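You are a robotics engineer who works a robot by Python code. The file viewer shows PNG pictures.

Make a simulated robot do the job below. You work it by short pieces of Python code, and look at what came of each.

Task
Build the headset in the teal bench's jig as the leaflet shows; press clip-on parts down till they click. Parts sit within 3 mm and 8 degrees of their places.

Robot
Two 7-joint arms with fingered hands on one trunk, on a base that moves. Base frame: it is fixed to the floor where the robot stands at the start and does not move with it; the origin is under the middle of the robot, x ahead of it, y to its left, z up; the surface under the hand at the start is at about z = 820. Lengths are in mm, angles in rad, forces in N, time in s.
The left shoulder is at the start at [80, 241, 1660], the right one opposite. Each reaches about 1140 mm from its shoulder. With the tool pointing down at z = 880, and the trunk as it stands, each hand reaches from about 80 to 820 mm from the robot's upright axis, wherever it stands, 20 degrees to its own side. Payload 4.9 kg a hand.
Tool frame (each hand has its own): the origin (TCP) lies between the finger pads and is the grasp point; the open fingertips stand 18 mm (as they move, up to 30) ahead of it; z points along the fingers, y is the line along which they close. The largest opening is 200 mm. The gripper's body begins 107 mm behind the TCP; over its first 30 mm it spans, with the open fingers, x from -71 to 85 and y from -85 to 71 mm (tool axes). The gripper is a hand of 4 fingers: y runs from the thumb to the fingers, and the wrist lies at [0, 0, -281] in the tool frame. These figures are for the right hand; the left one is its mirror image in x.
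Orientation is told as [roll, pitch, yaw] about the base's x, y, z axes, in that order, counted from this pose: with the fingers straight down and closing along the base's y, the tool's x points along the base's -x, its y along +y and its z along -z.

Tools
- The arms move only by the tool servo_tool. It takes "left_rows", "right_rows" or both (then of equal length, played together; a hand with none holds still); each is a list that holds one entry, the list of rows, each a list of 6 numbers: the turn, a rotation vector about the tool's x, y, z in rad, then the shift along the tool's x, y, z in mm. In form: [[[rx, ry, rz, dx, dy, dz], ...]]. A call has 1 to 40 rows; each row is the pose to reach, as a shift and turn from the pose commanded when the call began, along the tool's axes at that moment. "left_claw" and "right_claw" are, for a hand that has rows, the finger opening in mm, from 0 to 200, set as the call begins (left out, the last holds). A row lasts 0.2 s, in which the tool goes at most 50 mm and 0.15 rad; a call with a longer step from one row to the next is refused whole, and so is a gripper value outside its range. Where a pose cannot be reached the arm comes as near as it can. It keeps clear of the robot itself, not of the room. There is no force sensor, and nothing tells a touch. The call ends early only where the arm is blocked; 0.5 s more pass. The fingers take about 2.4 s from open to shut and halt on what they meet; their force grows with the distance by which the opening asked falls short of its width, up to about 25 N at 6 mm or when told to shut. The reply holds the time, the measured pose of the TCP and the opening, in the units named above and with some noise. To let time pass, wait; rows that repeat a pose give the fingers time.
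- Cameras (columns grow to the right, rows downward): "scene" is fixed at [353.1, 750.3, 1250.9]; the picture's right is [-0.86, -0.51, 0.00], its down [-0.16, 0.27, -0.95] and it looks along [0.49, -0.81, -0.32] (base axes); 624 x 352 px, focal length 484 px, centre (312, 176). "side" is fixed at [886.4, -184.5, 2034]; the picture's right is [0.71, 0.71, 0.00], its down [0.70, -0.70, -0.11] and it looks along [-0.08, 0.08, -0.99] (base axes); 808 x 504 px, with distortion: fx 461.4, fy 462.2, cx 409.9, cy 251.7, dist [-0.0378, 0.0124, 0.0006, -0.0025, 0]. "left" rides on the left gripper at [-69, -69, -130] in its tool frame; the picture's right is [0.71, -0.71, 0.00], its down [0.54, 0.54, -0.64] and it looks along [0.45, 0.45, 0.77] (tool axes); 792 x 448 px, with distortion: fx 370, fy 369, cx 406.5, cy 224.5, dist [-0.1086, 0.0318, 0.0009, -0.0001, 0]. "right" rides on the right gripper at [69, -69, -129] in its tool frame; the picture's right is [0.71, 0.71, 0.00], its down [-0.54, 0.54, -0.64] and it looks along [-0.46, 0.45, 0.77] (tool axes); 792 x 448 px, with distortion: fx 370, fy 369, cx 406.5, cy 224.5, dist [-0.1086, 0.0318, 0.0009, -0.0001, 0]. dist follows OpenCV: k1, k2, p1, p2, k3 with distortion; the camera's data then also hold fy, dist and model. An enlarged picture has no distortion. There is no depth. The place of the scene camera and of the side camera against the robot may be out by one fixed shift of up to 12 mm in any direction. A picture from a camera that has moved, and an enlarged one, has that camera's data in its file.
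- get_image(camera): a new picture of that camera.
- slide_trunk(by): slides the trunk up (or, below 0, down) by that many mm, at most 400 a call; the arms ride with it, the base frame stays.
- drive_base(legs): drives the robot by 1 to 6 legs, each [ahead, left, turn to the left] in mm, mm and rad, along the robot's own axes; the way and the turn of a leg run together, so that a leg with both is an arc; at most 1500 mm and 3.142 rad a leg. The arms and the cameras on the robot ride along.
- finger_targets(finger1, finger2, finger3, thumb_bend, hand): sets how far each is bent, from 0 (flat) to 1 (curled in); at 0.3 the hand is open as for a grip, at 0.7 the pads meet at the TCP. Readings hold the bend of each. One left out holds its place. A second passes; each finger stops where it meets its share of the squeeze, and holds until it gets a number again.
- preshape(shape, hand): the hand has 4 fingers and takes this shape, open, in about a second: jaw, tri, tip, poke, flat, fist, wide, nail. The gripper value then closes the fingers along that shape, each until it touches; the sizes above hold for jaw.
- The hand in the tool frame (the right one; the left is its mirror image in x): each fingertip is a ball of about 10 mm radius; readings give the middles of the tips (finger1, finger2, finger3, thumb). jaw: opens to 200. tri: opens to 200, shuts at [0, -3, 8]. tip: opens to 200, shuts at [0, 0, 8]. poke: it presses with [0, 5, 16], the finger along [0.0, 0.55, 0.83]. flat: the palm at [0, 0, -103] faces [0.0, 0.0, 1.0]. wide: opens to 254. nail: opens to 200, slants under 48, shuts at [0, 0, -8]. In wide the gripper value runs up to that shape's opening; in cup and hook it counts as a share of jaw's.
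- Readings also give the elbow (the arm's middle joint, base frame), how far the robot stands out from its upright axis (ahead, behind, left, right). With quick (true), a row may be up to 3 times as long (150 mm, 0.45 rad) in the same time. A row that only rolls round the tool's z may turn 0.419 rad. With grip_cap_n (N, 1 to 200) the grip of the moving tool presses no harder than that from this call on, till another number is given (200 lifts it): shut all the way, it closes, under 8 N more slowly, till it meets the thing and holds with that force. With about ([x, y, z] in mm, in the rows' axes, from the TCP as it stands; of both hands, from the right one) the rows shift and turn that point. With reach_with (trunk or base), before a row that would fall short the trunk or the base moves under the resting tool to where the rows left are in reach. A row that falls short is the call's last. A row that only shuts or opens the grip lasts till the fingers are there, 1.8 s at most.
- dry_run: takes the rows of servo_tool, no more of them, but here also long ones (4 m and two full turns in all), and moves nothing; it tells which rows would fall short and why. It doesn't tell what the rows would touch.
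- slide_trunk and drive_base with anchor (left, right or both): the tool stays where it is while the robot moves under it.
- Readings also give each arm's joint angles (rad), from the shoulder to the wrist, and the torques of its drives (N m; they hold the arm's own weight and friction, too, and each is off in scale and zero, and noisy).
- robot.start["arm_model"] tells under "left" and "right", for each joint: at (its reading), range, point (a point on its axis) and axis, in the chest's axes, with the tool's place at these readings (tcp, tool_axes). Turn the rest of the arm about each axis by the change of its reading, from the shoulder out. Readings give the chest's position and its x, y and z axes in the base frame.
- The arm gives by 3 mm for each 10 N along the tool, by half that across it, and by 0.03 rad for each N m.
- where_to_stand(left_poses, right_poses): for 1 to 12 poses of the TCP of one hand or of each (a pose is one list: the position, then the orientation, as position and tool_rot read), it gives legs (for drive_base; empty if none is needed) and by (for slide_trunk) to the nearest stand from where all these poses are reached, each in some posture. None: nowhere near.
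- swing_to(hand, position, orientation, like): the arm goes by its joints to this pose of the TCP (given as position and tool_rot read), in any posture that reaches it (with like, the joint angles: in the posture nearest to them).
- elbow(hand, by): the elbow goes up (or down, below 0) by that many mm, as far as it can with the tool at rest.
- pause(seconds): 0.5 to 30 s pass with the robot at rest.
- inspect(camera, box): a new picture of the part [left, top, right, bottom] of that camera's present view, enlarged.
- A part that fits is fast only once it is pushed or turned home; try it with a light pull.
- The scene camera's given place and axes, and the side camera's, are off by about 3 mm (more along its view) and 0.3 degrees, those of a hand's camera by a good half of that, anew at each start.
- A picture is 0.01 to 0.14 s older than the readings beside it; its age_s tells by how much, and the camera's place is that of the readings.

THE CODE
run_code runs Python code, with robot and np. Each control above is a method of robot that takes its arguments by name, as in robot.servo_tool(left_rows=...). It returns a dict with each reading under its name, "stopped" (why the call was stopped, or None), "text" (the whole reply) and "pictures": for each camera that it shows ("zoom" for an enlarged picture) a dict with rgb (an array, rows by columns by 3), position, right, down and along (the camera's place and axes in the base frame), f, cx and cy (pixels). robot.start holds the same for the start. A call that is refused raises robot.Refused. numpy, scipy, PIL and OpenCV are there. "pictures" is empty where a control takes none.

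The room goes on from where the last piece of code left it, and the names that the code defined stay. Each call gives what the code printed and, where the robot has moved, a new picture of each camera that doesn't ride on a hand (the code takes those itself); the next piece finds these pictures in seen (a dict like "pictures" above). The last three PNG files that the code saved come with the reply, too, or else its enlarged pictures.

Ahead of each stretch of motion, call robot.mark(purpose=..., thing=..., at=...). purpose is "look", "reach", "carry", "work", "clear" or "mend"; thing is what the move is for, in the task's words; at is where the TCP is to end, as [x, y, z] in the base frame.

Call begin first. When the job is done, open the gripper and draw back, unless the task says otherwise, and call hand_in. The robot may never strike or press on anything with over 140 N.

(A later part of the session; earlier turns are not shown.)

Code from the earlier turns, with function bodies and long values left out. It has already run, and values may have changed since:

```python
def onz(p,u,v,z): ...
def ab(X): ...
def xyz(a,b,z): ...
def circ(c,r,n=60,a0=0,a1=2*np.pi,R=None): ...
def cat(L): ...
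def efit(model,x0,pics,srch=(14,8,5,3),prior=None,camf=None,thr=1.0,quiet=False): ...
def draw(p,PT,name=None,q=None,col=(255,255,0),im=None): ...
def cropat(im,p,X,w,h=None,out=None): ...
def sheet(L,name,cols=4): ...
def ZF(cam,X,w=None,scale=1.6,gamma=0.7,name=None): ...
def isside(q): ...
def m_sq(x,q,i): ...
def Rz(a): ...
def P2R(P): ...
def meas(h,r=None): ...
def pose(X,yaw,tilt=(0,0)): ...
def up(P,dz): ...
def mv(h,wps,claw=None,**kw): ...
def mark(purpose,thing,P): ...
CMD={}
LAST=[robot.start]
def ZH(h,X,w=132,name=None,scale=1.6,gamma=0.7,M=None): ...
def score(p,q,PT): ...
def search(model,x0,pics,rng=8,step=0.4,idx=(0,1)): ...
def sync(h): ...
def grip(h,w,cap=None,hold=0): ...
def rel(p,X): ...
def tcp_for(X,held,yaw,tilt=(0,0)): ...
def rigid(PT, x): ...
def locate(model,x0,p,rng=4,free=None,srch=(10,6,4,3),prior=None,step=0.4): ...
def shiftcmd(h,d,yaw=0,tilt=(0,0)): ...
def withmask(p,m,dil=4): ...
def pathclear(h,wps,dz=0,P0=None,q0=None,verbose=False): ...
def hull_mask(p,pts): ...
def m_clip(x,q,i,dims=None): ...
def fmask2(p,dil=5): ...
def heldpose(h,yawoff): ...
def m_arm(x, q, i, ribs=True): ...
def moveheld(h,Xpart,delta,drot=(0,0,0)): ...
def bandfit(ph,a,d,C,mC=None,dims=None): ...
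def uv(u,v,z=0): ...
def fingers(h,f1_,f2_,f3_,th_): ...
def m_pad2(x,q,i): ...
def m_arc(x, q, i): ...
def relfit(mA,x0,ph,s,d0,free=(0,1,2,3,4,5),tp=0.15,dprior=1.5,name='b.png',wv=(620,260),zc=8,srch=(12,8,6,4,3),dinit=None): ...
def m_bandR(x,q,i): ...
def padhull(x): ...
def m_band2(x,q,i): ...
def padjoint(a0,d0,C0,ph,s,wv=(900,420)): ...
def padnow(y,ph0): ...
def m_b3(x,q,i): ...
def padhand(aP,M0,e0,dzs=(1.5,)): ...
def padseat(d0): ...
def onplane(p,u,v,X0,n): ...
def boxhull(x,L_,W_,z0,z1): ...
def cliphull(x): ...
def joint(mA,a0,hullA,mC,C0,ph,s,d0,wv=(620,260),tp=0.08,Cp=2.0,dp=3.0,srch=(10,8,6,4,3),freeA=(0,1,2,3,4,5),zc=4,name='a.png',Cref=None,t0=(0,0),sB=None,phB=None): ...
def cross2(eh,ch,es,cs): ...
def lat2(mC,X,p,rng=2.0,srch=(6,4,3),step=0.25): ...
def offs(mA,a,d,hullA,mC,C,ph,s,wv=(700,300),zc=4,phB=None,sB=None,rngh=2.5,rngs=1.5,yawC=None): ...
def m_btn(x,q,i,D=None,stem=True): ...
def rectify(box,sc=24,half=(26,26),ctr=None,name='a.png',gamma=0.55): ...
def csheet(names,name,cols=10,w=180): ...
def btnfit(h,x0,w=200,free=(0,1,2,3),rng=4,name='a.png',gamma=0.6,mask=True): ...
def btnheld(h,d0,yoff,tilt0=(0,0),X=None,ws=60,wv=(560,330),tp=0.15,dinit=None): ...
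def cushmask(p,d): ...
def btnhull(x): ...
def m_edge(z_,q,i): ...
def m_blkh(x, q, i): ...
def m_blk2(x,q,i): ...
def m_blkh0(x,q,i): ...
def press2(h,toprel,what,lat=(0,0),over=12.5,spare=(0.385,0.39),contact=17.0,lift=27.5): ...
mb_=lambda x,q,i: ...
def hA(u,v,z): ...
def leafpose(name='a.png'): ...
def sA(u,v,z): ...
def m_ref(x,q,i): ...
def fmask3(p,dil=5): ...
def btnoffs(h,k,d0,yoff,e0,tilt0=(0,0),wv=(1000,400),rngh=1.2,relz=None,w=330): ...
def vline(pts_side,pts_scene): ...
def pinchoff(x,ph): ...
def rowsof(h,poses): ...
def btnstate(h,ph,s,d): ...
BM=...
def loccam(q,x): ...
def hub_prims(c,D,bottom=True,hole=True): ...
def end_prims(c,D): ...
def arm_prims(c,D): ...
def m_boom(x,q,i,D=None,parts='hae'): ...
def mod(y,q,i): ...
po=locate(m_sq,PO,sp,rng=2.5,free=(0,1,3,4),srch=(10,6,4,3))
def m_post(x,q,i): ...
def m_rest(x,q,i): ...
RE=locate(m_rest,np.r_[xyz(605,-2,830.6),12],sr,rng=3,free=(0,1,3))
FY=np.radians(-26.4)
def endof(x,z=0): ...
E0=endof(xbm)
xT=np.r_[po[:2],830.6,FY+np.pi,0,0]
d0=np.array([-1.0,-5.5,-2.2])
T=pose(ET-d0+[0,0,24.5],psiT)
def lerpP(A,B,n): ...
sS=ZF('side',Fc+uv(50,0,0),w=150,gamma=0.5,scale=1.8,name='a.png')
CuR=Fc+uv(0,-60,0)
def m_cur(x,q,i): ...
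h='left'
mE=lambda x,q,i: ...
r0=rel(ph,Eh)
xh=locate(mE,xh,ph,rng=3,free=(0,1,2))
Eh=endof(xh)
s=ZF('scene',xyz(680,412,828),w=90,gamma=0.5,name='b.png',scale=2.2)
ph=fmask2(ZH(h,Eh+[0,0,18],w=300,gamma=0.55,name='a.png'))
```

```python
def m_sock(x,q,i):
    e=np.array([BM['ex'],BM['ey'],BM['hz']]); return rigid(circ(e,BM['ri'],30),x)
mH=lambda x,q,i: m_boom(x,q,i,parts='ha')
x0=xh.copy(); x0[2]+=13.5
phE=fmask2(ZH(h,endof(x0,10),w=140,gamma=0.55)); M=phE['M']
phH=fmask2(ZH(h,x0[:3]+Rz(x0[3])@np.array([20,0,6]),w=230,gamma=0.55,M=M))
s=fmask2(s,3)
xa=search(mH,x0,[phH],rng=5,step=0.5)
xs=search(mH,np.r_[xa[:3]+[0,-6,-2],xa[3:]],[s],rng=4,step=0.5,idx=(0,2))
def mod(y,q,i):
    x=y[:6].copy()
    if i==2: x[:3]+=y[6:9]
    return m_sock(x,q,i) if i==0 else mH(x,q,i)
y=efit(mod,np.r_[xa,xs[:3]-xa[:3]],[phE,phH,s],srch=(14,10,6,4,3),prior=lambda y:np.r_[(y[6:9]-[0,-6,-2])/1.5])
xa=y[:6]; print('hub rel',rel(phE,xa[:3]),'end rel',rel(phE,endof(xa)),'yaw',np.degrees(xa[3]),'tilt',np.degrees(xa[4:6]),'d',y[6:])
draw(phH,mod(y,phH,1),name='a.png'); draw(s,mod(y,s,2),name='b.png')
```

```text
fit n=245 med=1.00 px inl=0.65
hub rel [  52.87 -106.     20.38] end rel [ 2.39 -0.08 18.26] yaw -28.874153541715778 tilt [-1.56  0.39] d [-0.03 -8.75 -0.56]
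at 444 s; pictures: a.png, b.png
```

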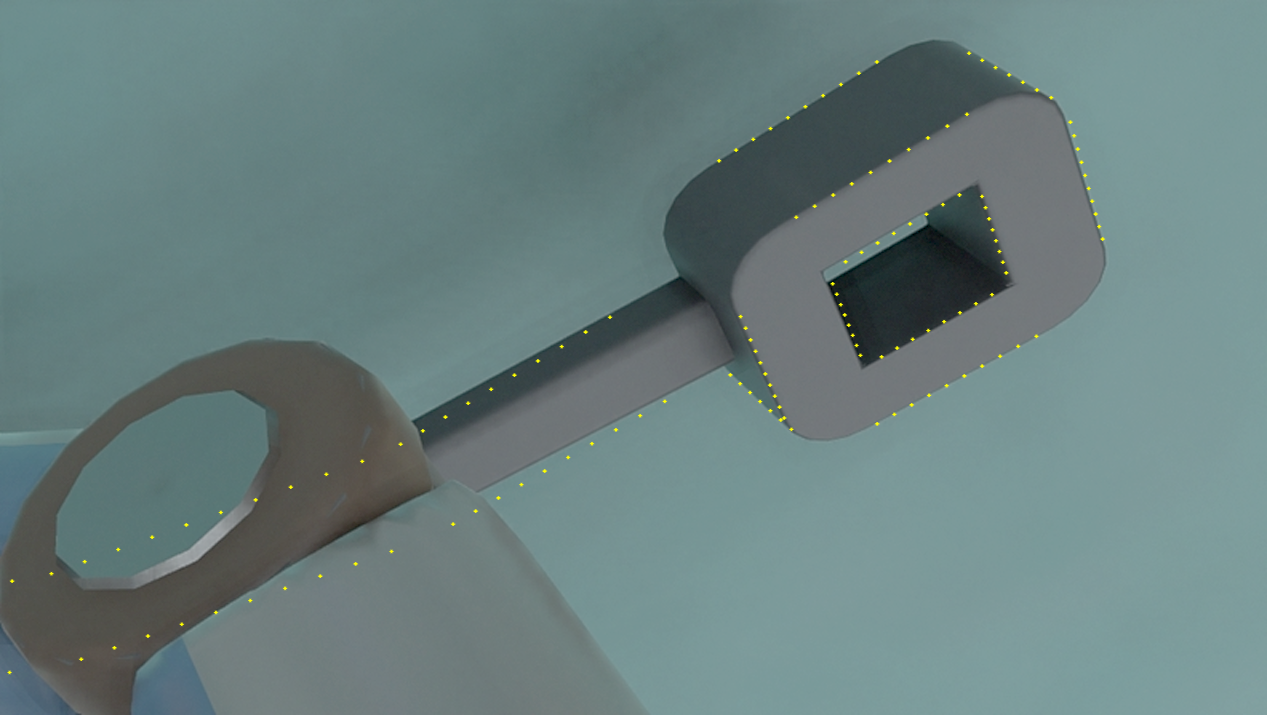

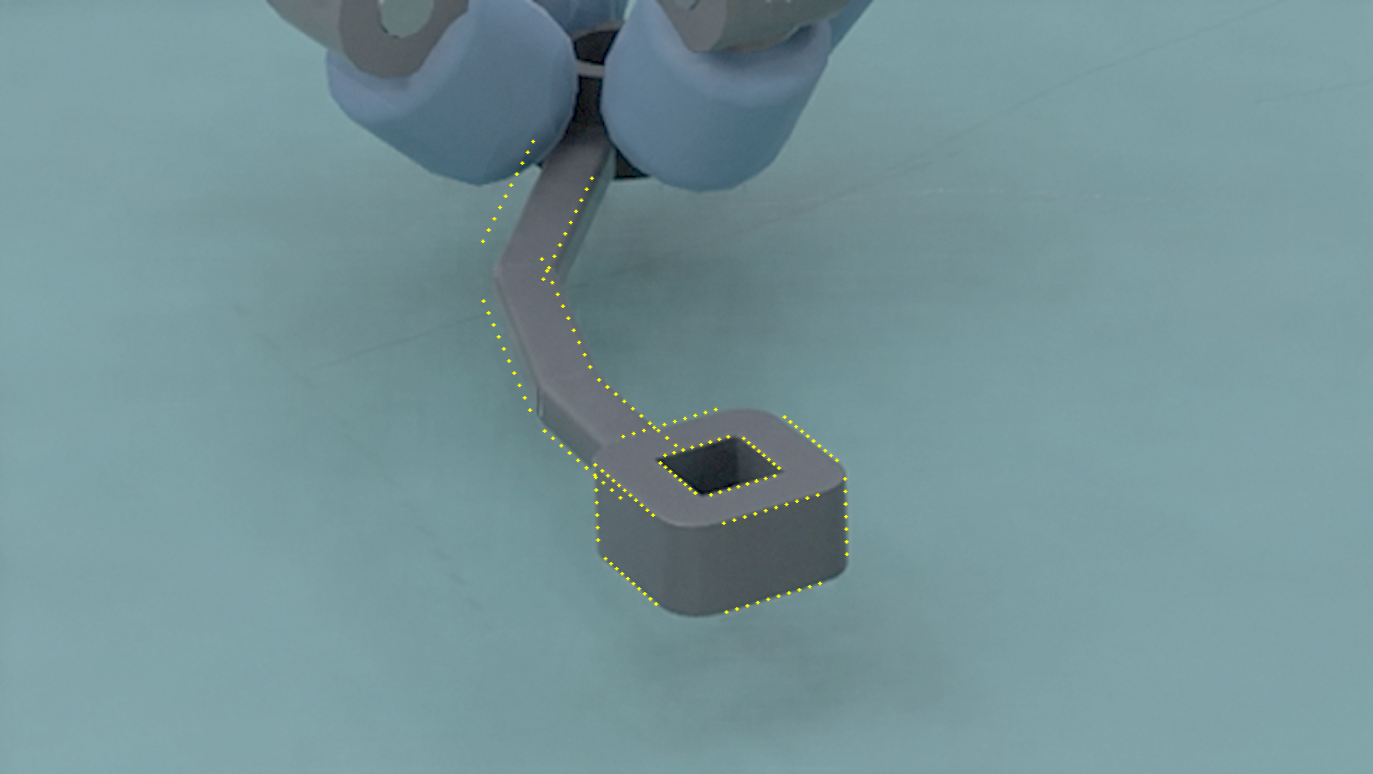

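```python
def mod(y,q,i):
    x=y[:6].copy()
    if i==1: x[:3]+=y[6:9]
    return m_boom(x,q,i,parts='h')
y=efit(mod,y,[phH,s],srch=(10,6,4,3),prior=lambda y:np.r_[(y[6:9]-[0,-6,-2])/1.5,(rel(phE,endof(y[:6]))-[0,0,21.5])/0.1])
xa=y[:6]; print('hub rel',rel(phE,xa[:3]),'end rel',rel(phE,endof(xa)),'yaw',np.degrees(xa[3]),'tilt',np.degrees(xa[4:6]),'d',y[6:])
HUB=rel(phE,xa[:3]); yoffB=xa[3]-M[5]
sync(h)
psiT=xT[3]-yoffB-2*np.pi; print(np.degrees(psiT))
Th=tcp_for(np.r_[po[:2],859]+uv(0,-8,0)-d0,HUB,psiT); print(ab(Th[:3]))
G1=CMD[h].copy(); G1[2]=905
mid=pose(xyz(675,200,925),(G1[5]+psiT)/2)
Tup=Th.copy(); Tup[2]=915
wps=[(G1,20,15),(mid,45,30),(Tup,45,8),(Th,12,0)]
q=pathclear(h,wps)
```

```text
fit n=185 med=0.70 px inl=0.77
hub rel [  51.59 -105.66   18.7 ] end rel [ 0.12 -0.23 21.42] yaw -29.38609887364631 tilt [0.31 1.86] d [-0.92 -5.72 -1.49]
-291.2043324001234
[600.28  -8.11 879.9 ]
29 rows {'fore': 242, 'wrist': 233, 'neck': 175, 'hand': 63, 'cam': 243, 'wall_hand': 412, 'wall_cam': 529, '-err': -0.0} q [-1.4  -0.06  0.42  1.83  0.03 -1.78 -1.9 ]
at 444 s; pictures: none, as the robot has not moved
```

```python
mark('carry','boom',T)
r=mv(h,wps)
print(r['stopped'],LAST[0]['left_fingertips'])
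sp=ZF('side',np.r_[po[:2],850]+uv(-20,0,0),w=70,gamma=0.6,scale=1.6,name='a.png')
ss=ZF('scene',np.r_[po[:2],850]+uv(-20,0,0),w=60,gamma=0.5,scale=2,name='b.png')
phH=fmask2(ZH(h,np.r_[po[:2],855]-d0,w=230,gamma=0.5,name='c.png'))
```

```text
t451.2 left abz [601.96 -10.25 879.8 ] yaw -290.7 err [ 0.55 -2.67 -0.1 ] [-1.  3.  9.] w 15.9 q [-1.37 -0.06  0.38  1.84  0.03 -1.77 -1.89] chest z 1565.4
   fk-true [-3.3  -2.14  1.26]  read-true [ 0.93 -2.72 -0.6 ]
None [[-16.3, -0.9, 7.7], [0.4, 15.3, 7.2], [15.9, 0.0, 8.0], [-0.3, -17.4, 6.9]]
at 451 s; pictures: scene, side, a.png, b.png, c.png
```

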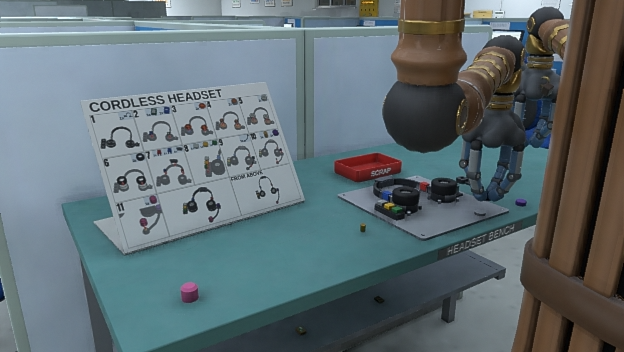

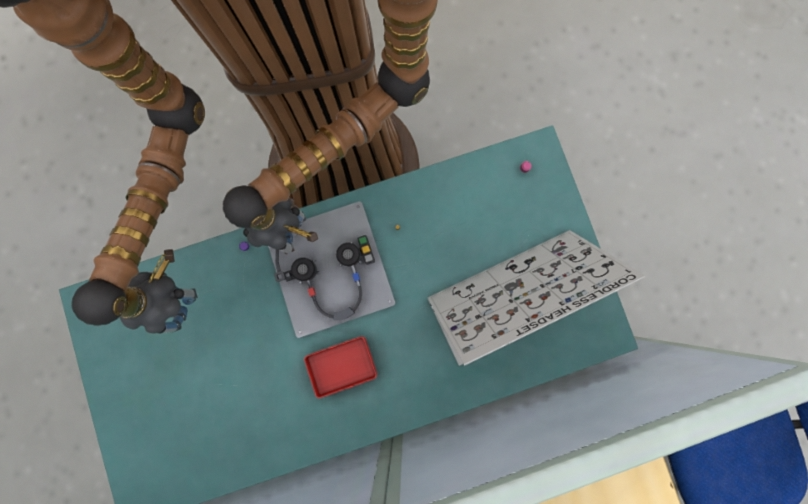

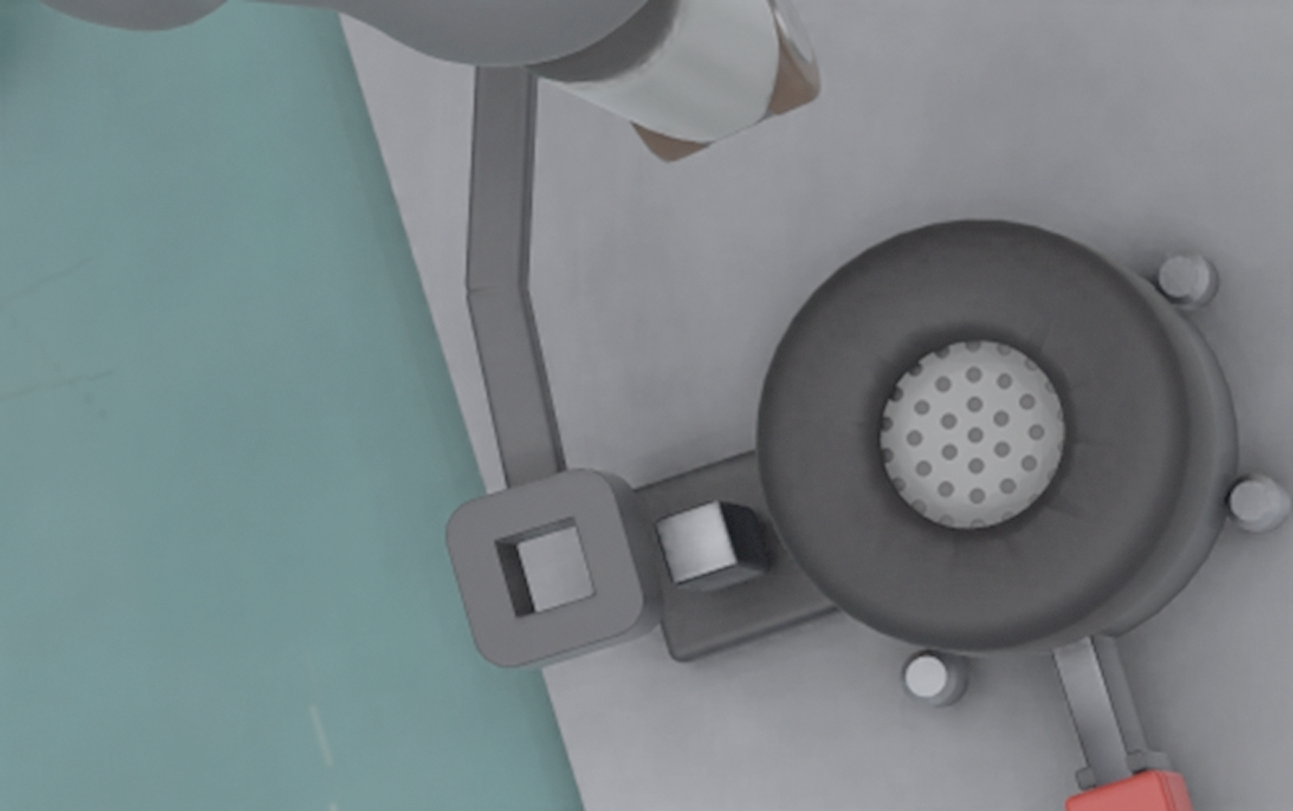

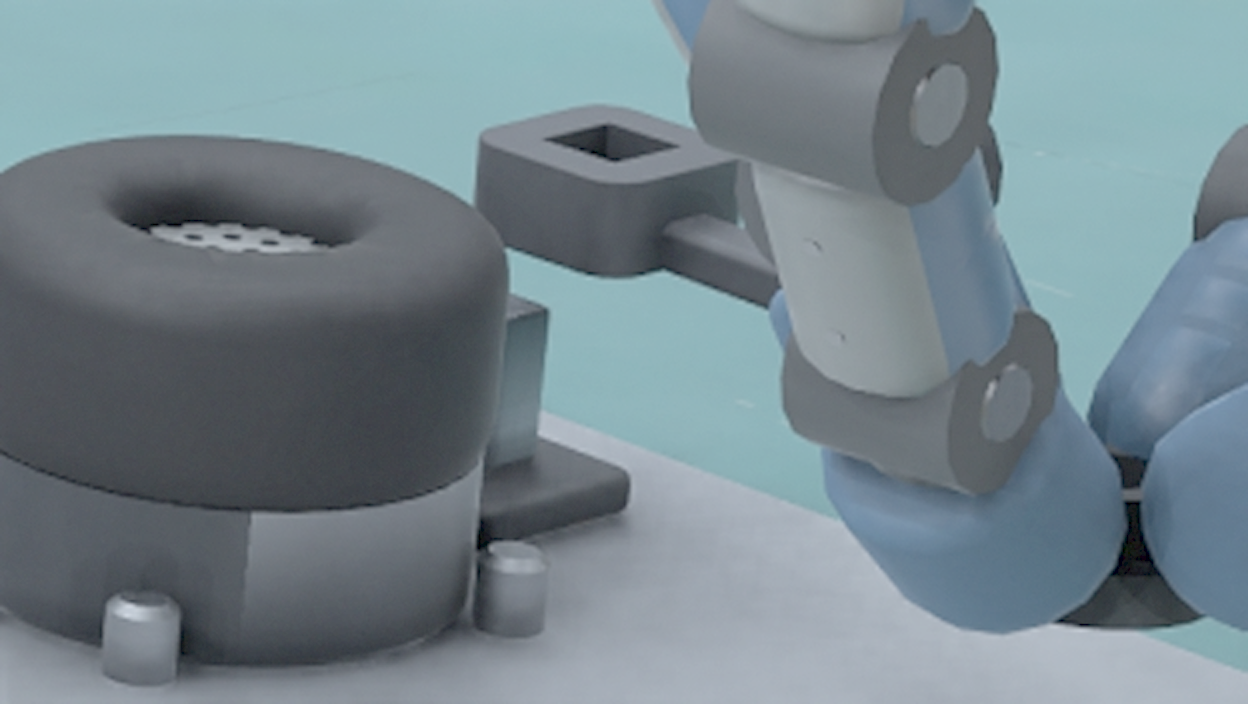

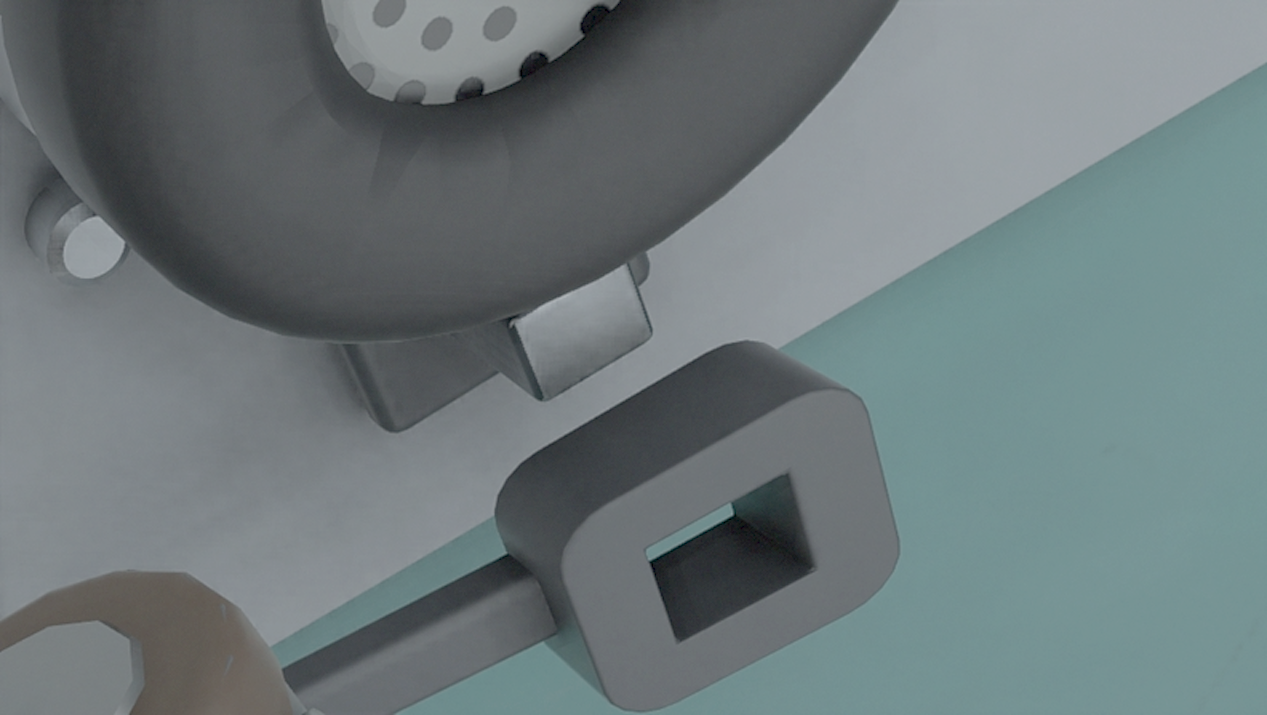

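```python
def cylhull(c,r,z0,z1):
    t=np.linspace(0,2*np.pi,40); return np.vstack([np.c_[c[0]+r*np.cos(t),c[1]+r*np.sin(t),np.full(40,z)] for z in (z0,z1)])
def cushocc(q,off=np.zeros(3)):
    c=CuR+off; return hull_mask(q,np.vstack([cylhull(c,30.1,c[2]+1,c[2]+19),cylhull(c,26,c[2]+1,c[2]+24)]))
def m_hubarm(x,q,i):
    D=BM; x=np.array(x,float); c=loccam(q,x); L=hub_prims(c,D)
    if isside(q): L+=arm_prims(c,D)[:4]
    return rigid(cat(L),x)
def hubmeas(x0,rng=6,fitpost=False,fmaskx=None):
    global po
    X=np.r_[po[:2],850]+uv(-12,0,0)
    sp=ZF('side',X,w=60,gamma=0.6,scale=1.6); ss=fmask2(ZF('scene',np.r_[po[:2],850],w=46,gamma=0.5,scale=1.6),3)
    if fitpost:
        po2=locate(m_sq,po,sp,rng=1.5,free=(0,1,3),srch=(8,5,3)); print('post moved',ab(po2[:3]-po[:3]),np.degrees(po2[3])); po=po2
    qp=withmask(sp,cushocc(sp),3); qs=withmask(ss,cushocc(ss),3)
    x=search(m_hubarm,x0,[qp],rng=rng,step=0.4)
    v=x[:3]-sp['position']; v/=-v[2]
    f=lambda y,q,i: m_hubarm(np.r_[x[:3]+y[0]*v+y[1]*np.array(ss['right']),x[3:]],q,i)
    best=max(np.arange(-7,7.1,0.25),key=lambda t:score(qs,qs,f([t,0],qs,1))); x[:3]+=best*v
    x=efit(m_hubarm,x,[qp,qs],srch=(10,7,5,3),prior=lambda y:(y[4:6]-x0[4:6])/0.01)
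    U=Rz(FY).T
    print('hub bottom - post top uvz',U@(x[:3]-po[:3]),'yaw to frame %.2f'%(np.degrees(x[3]-FY)%360-180),'tilt uv',np.degrees(U@np.r_[x[4:6],0])[:2],'end-rest',U@(endof(x)-RE[:3]))
    i1=draw(sp,m_sq(po,sp,0),col=(0,255,0),im=draw(sp,m_hubarm(x,sp,0))); i2=draw(ss,m_post(po,ss,1),col=(0,255,0),im=draw(ss,m_hubarm(x,ss,1)))
    sheet([cropat(i1,sp,x[:3]+[0,0,6],520,480,800),cropat(i2,ss,np.r_[po[:2],851],600,553,800)],'a.png',2)
    return x
x0=np.r_[po[:2],860,xT[3],0,0]; x0[:3]+=uv(0,-15,0)
xa=hubmeas(x0,fitpost=True)
```

```text
fit n=32 med=0.09 px inl=1.00
post moved [0.32 0.19 0.  ] -26.283050051367557
Traceback (most recent call last):
  File "code326", line 27, in <module>
    xa=hubmeas(x0,fitpost=True)
  File "code326", line 20, in hubmeas
    x=efit(m_hubarm,x,[qp,qs],srch=(10,7,5,3),prior=lambda y:(y[4:6]-x0[4:6])/0.01)
ValueError: operands could not be broadcast together with shapes (122,2) (132,2)
at 451 s; pictures: 1076_zoom.png, 1077_zoom.png
```

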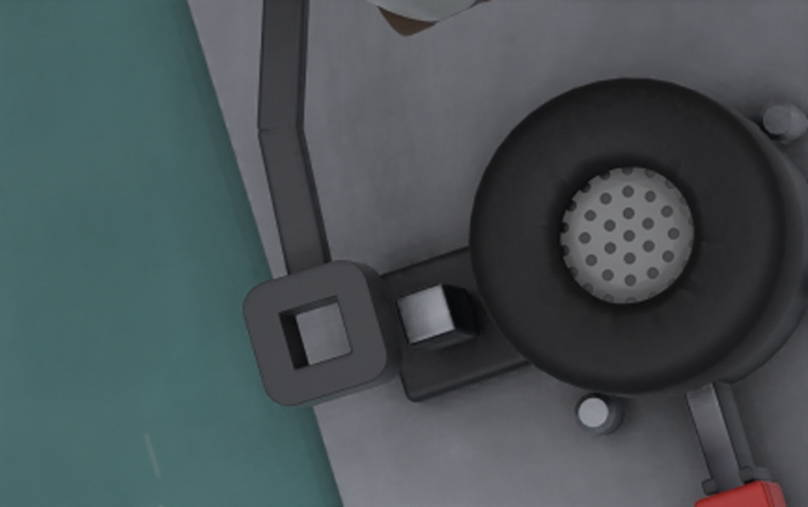

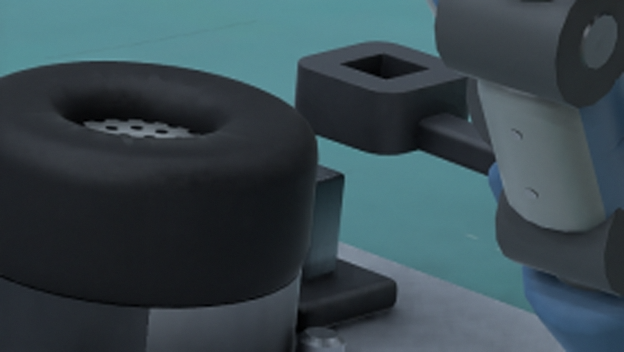

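```python
def m_hubarm(x,q,i):
    D=BM; x=np.array(x,float); c=loccam(q,np.r_[po[:2],850,xT[3],0,0]); L=hub_prims(c,D)
    if isside(q): L+=arm_prims(c,D)[:4]
    return rigid(cat(L),x)
xa=hubmeas(x0)
```

```text
fit n=193 med=0.62 px inl=0.82
hub bottom - post top uvz [ -1.21 -16.96   5.04] yaw to frame -1.93 tilt uv [-0.39  1.51] end-rest [ -1.75 -16.05  26.96]
at 451 s; pictures: a.png
```

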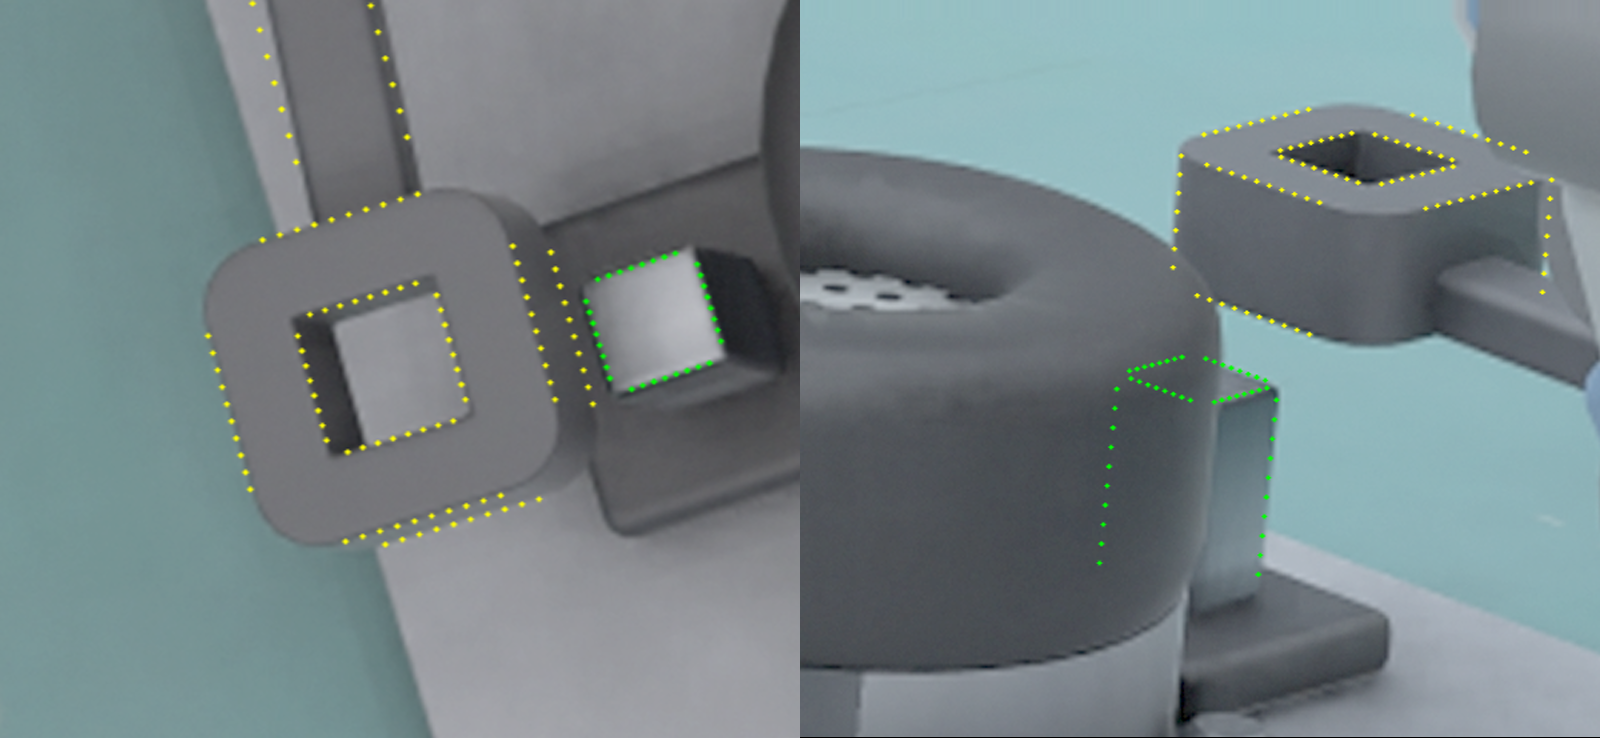

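```python
M=meas(h); Xp=M[:3]+P2R(M)@HUB
P=moveheld(h,Xp,uv(1.2,16.3,-1.0),(0,0,np.radians(1.7)))
mv(h,[(P,8,0)])
x0=xa.copy(); x0[:3]+=uv(1.2,16.3,-1.0); x0[3]+=np.radians(1.7)
xa=hubmeas(x0,rng=3.5)
```

```text
t452.0 left abz [603.27   4.01 879.6 ] yaw -289.3 err [ 2.23 -2.11  0.7 ] [-2.  5.  4.] w 16.5 q [-1.36 -0.09  0.38  1.86  0.04 -1.77 -1.87] chest z 1565.4
   fk-true [-2.6  -2.29  0.87]  read-true [ 2.19 -1.47  0.2 ]
  fit n=180 med=0.60 px inl=0.77
hub bottom - post top uvz [0.92 1.06 2.82] yaw to frame -1.33 tilt uv [0.77 2.01] end-rest [-0.04  0.79 26.6 ]
at 452 s; pictures: scene, side, a.png
```

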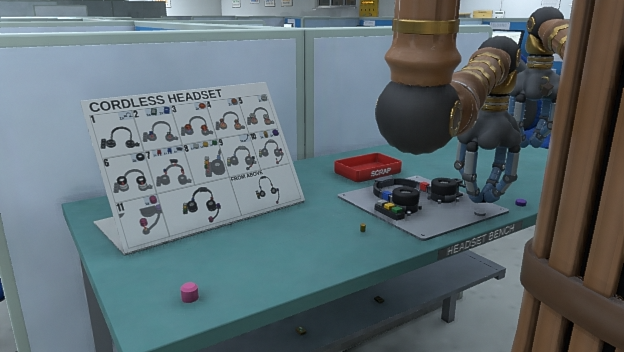

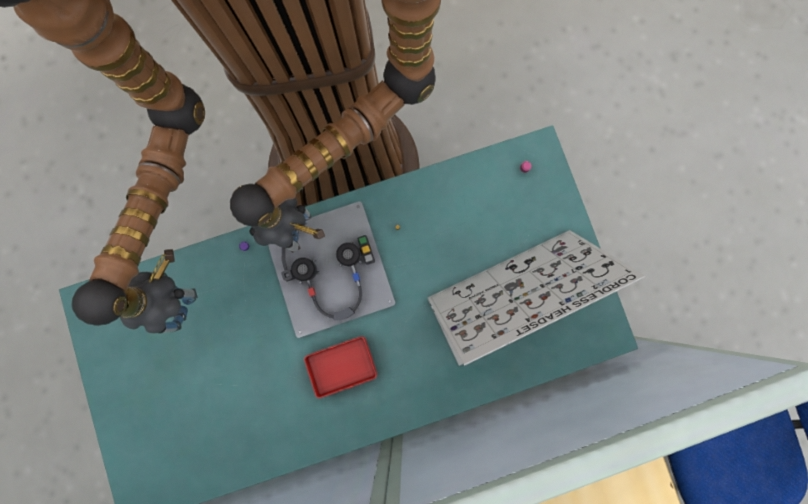

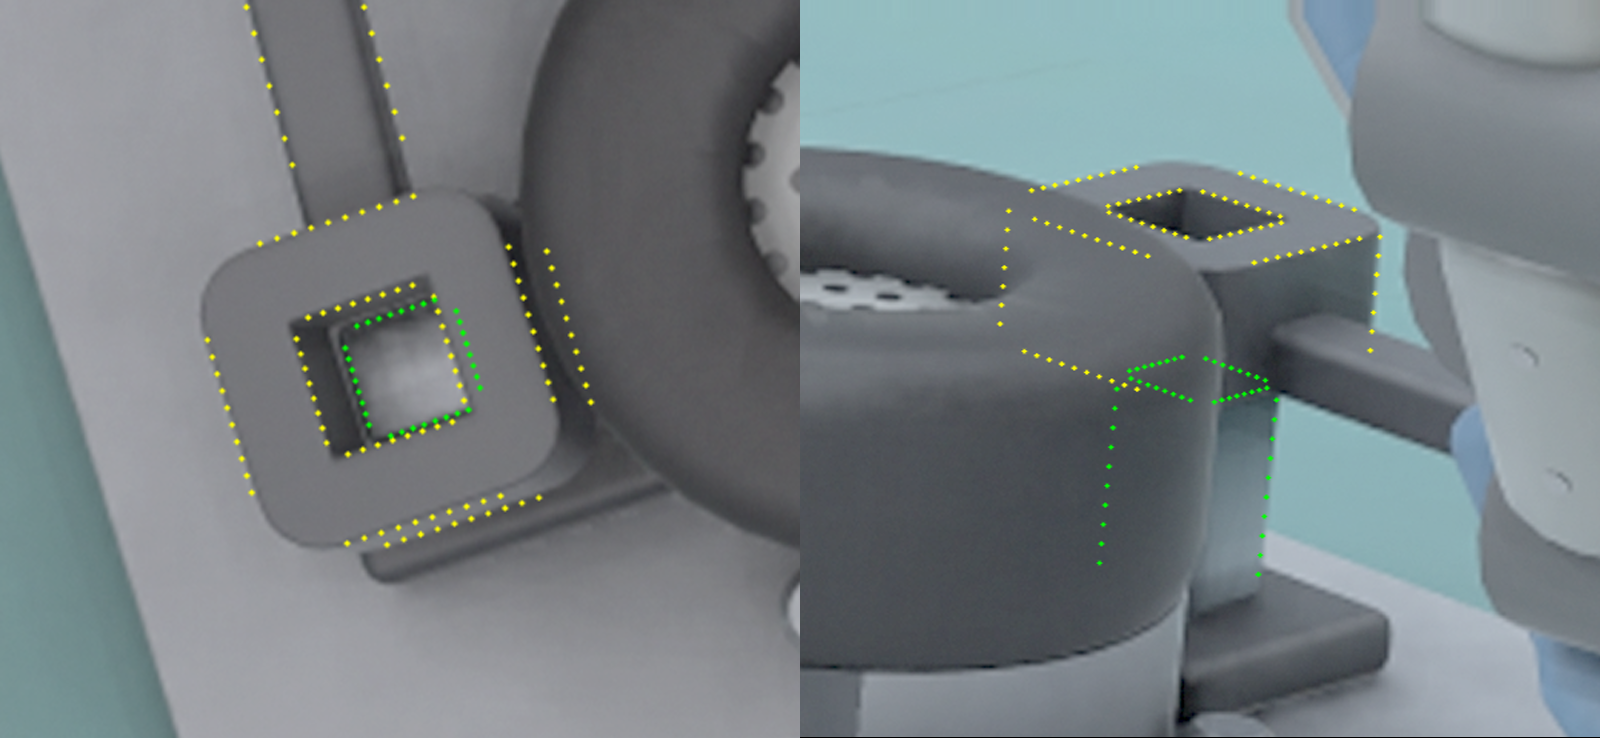

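```python
mv(h,[(shiftcmd(h,uv(-0.9,-1.1,-1.5)),4,0)])
x0=xa.copy(); x0[:3]+=uv(-0.9,-1.1,-1.5)
xa=hubmeas(x0,rng=2.5)
```

```text
t452.5 left abz [602.41   2.13 877.9 ] yaw -289.3 err [ 1.92 -2.82  0.5 ] [-1.  4.  4.] w 16.5 q [-1.36 -0.09  0.38  1.86  0.04 -1.77 -1.87] chest z 1565.4
   fk-true [-1.82 -2.31  2.29]  read-true [ 2.23 -2.25 -0.  ]
  fit n=182 med=0.74 px inl=0.76
hub bottom - post top uvz [0.87 0.35 2.  ] yaw to frame -1.43 tilt uv [0.82 2.09] end-rest [-0.    0.27 25.99]
at 452 s; pictures: scene, side, a.png
```

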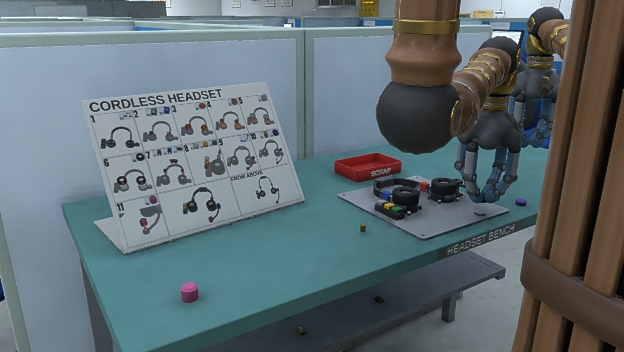

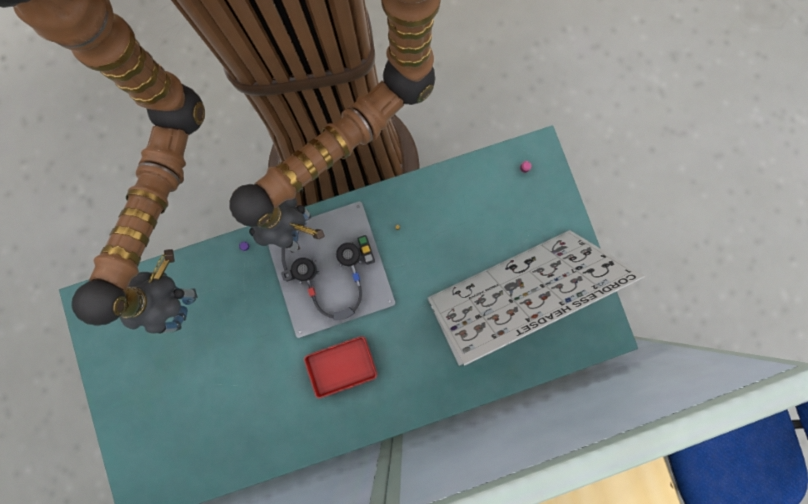

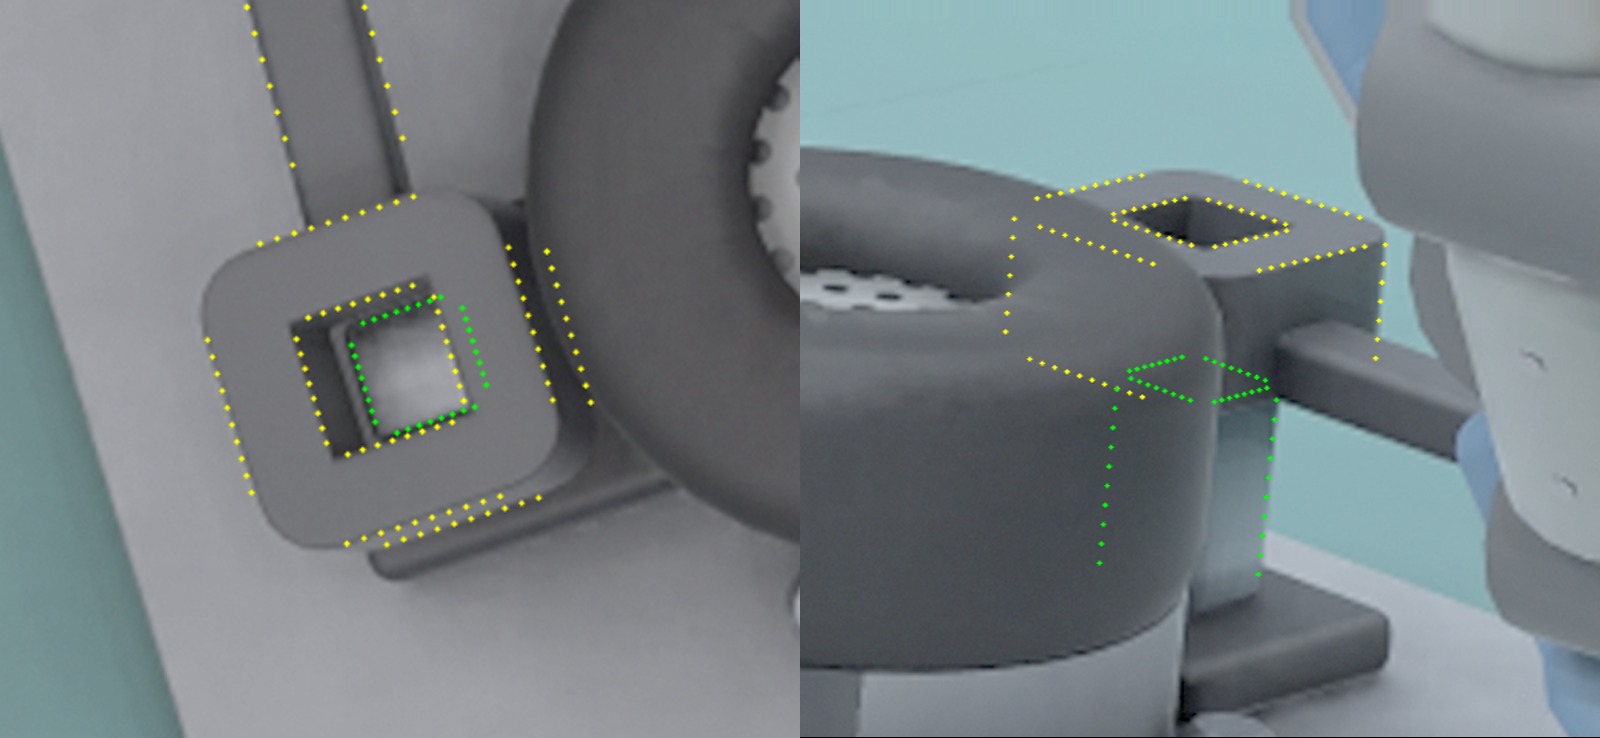

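```python
P1=shiftcmd(h,uv(-1.0,-0.2,-0.6))
mv(h,[(P1,1.5,0),(up(P1,-4),2.5,0)])
x0=xa.copy(); x0[:3]+=uv(-0.9,-0.2,-4.6)
xa=hubmeas(x0,rng=2.5)
```

```text
t453.5 left abz [602.19   3.25 873.6 ] yaw -289.3 err [ 3.21 -1.99  0.8 ] [-1.  4.  4.] w 16.5 q [-1.36 -0.09  0.37  1.85  0.04 -1.76 -1.87] chest z 1565.4
   fk-true [-1.09 -1.45  2.36]  read-true [ 3.02 -0.93  0.3 ]
  fit n=159 med=0.74 px inl=0.72
hub bottom - post top uvz [ 0.07  0.31 -2.22] yaw to frame -1.30 tilt uv [1.13 1.96] end-rest [-0.91 -0.03 21.75]
at 453 s; pictures: scene, side, a.png
```

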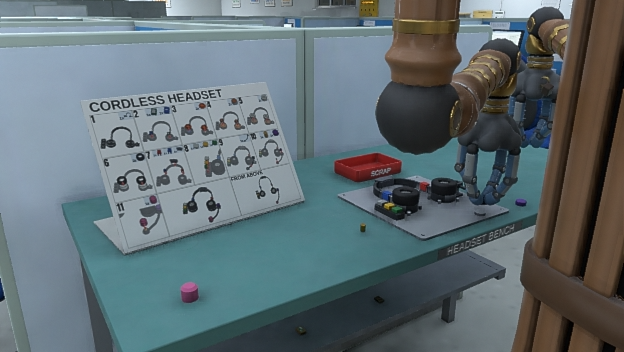

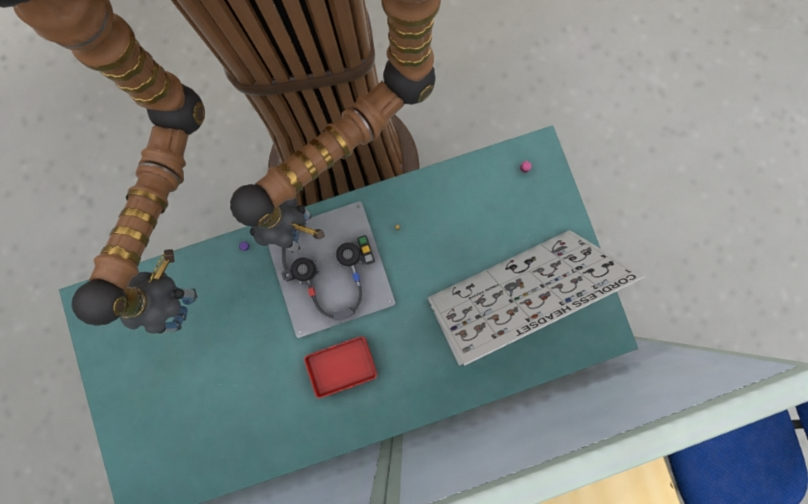

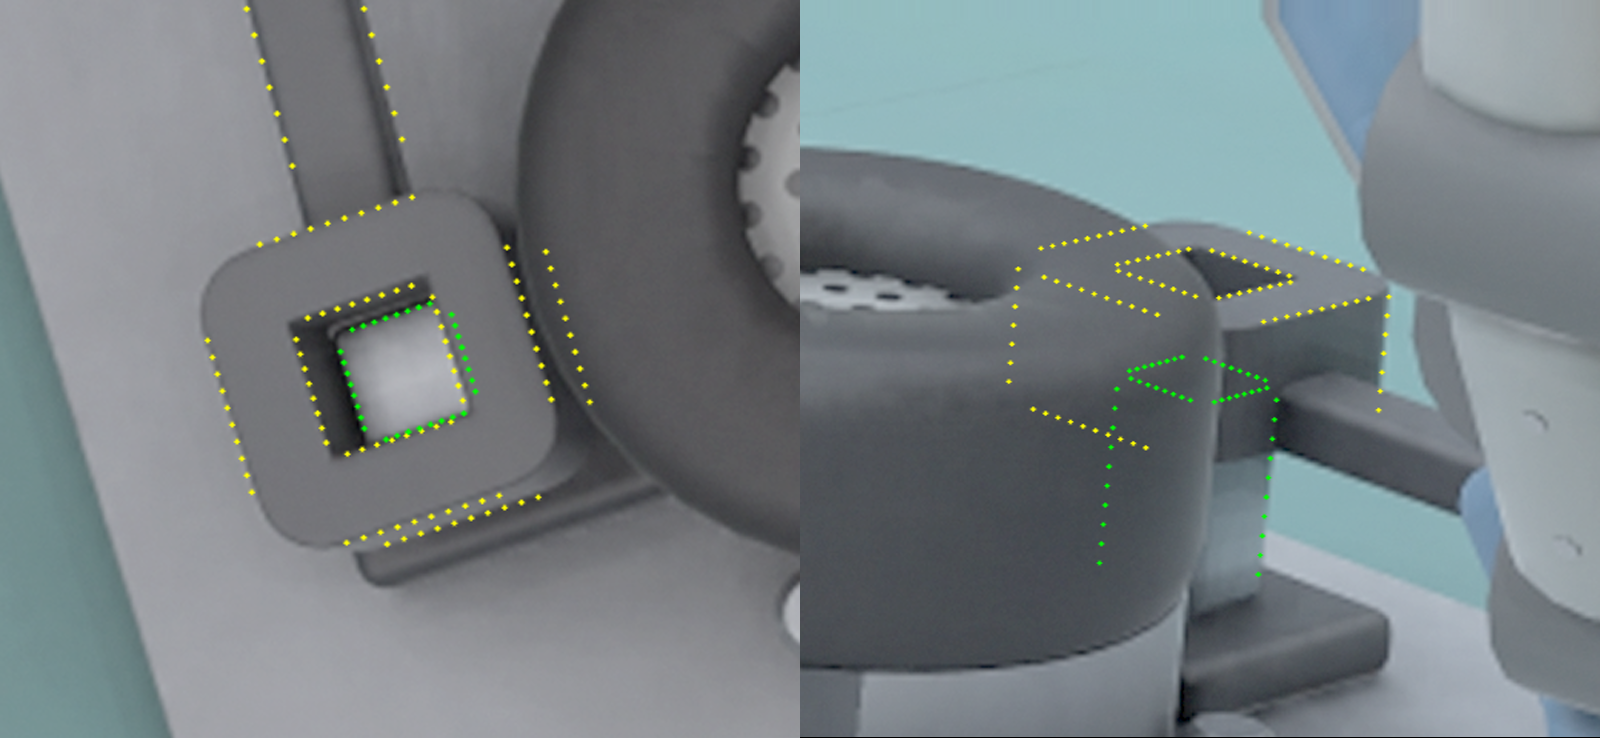

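```python
def m_c(x,q,i): return circ(x[:3],x[3],30)
pins=[]
for u in [(543,262),(581,381),(409,474),(799,307),(989,278)]:
    X=np.ravel(onz(sS,*u,836)); x=locate(m_c,np.r_[X,2.9],sS,rng=1.5,free=(0,1,3),srch=(4,3)); pins.append(x[:3])
pins=np.array(pins); print(np.array([ab(p) for p in pins]))
cs=[]
for u in [(435,345),(871,201)]:
    X=np.ravel(onz(sS,*u,865)); x=locate(m_c,np.r_[X,12.9],sS,rng=1.5,free=(0,1,3),srch=(4,3)); cs.append(x[:3])
cs=np.array(cs); print(np.array([ab(p) for p in cs]),'frame yaw',np.degrees(np.arctan2(*(cs[1]-cs[0])[[1,0]]))-90)
print('jig yaw',np.degrees(np.arctan2(*(pins[4]-pins[2])[[1,0]]))-90,np.degrees(np.arctan2(*(pins[3]-pins[1])[[1,0]]))-90,np.degrees(np.arctan2(*(pins[1]-pins[0])[[1,0]])))
print(ab(po[:3]),ab(RE[:3]))
```

```text
fit n=30 med=0.08 px inl=1.00
  fit n=30 med=0.42 px inl=0.83
  fit n=30 med=0.12 px inl=1.00
  fit n=30 med=0.06 px inl=1.00
  fit n=30 med=0.07 px inl=1.00
[[695.95  25.03 836.  ]
 [729.97  25.82 836.  ]
 [738.53 -25.31 836.  ]
 [729.26  86.83 836.  ]
 [737.97 137.31 836.  ]]
  fit n=30 med=0.46 px inl=1.00
  fit n=30 med=0.36 px inl=1.00
[[711.78  -3.28 865.  ]
 [712.17 116.43 865.  ]] frame yaw -26.531279180737165
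jig yaw -26.144747369558083 -25.672573693468152 -25.00658001904713
[712.01 -47.21 849.98] [604.39  -2.64 830.6 ]
at 453 s; pictures: none, as the robot has not moved
```

```python
mv(h,[(shiftcmd(h,uv(0,0.2,-18.5)),4,0)])
print(LAST[0]['left_fingertips'])
x0=xa.copy(); x0[2]-=17
xa=hubmeas(x0,rng=2.5)
s=ZF('scene',RE[:3]+uv(30,-10,8),w=70,gamma=0.5,scale=2,name='b.png')
```

```text
t455.0 left abz [602.01   2.04 854.2 ] yaw -289.3 err [ 2.42 -3.17 -0.1 ] [-1.  4.  4.] w 15.6 q [-1.35 -0.09  0.37  1.8   0.04 -1.72 -1.87] chest z 1565.4
   fk-true [-1.07 -0.72  0.62]  read-true [ 2.83 -2.34 -0.6 ]
[[-16.2, -0.5, 6.7], [-0.5, 16.1, 7.0], [15.9, 0.0, 8.0], [0.2, -16.1, 6.3]]
  fit n=130 med=0.78 px inl=0.80
hub bottom - post top uvz [  0.25  -0.39 -17.24] yaw to frame -1.49 tilt uv [ 0.51 -0.17] end-rest [-0.66 -0.32  2.21]
at 455 s; pictures: scene, side, a.png, b.png
```

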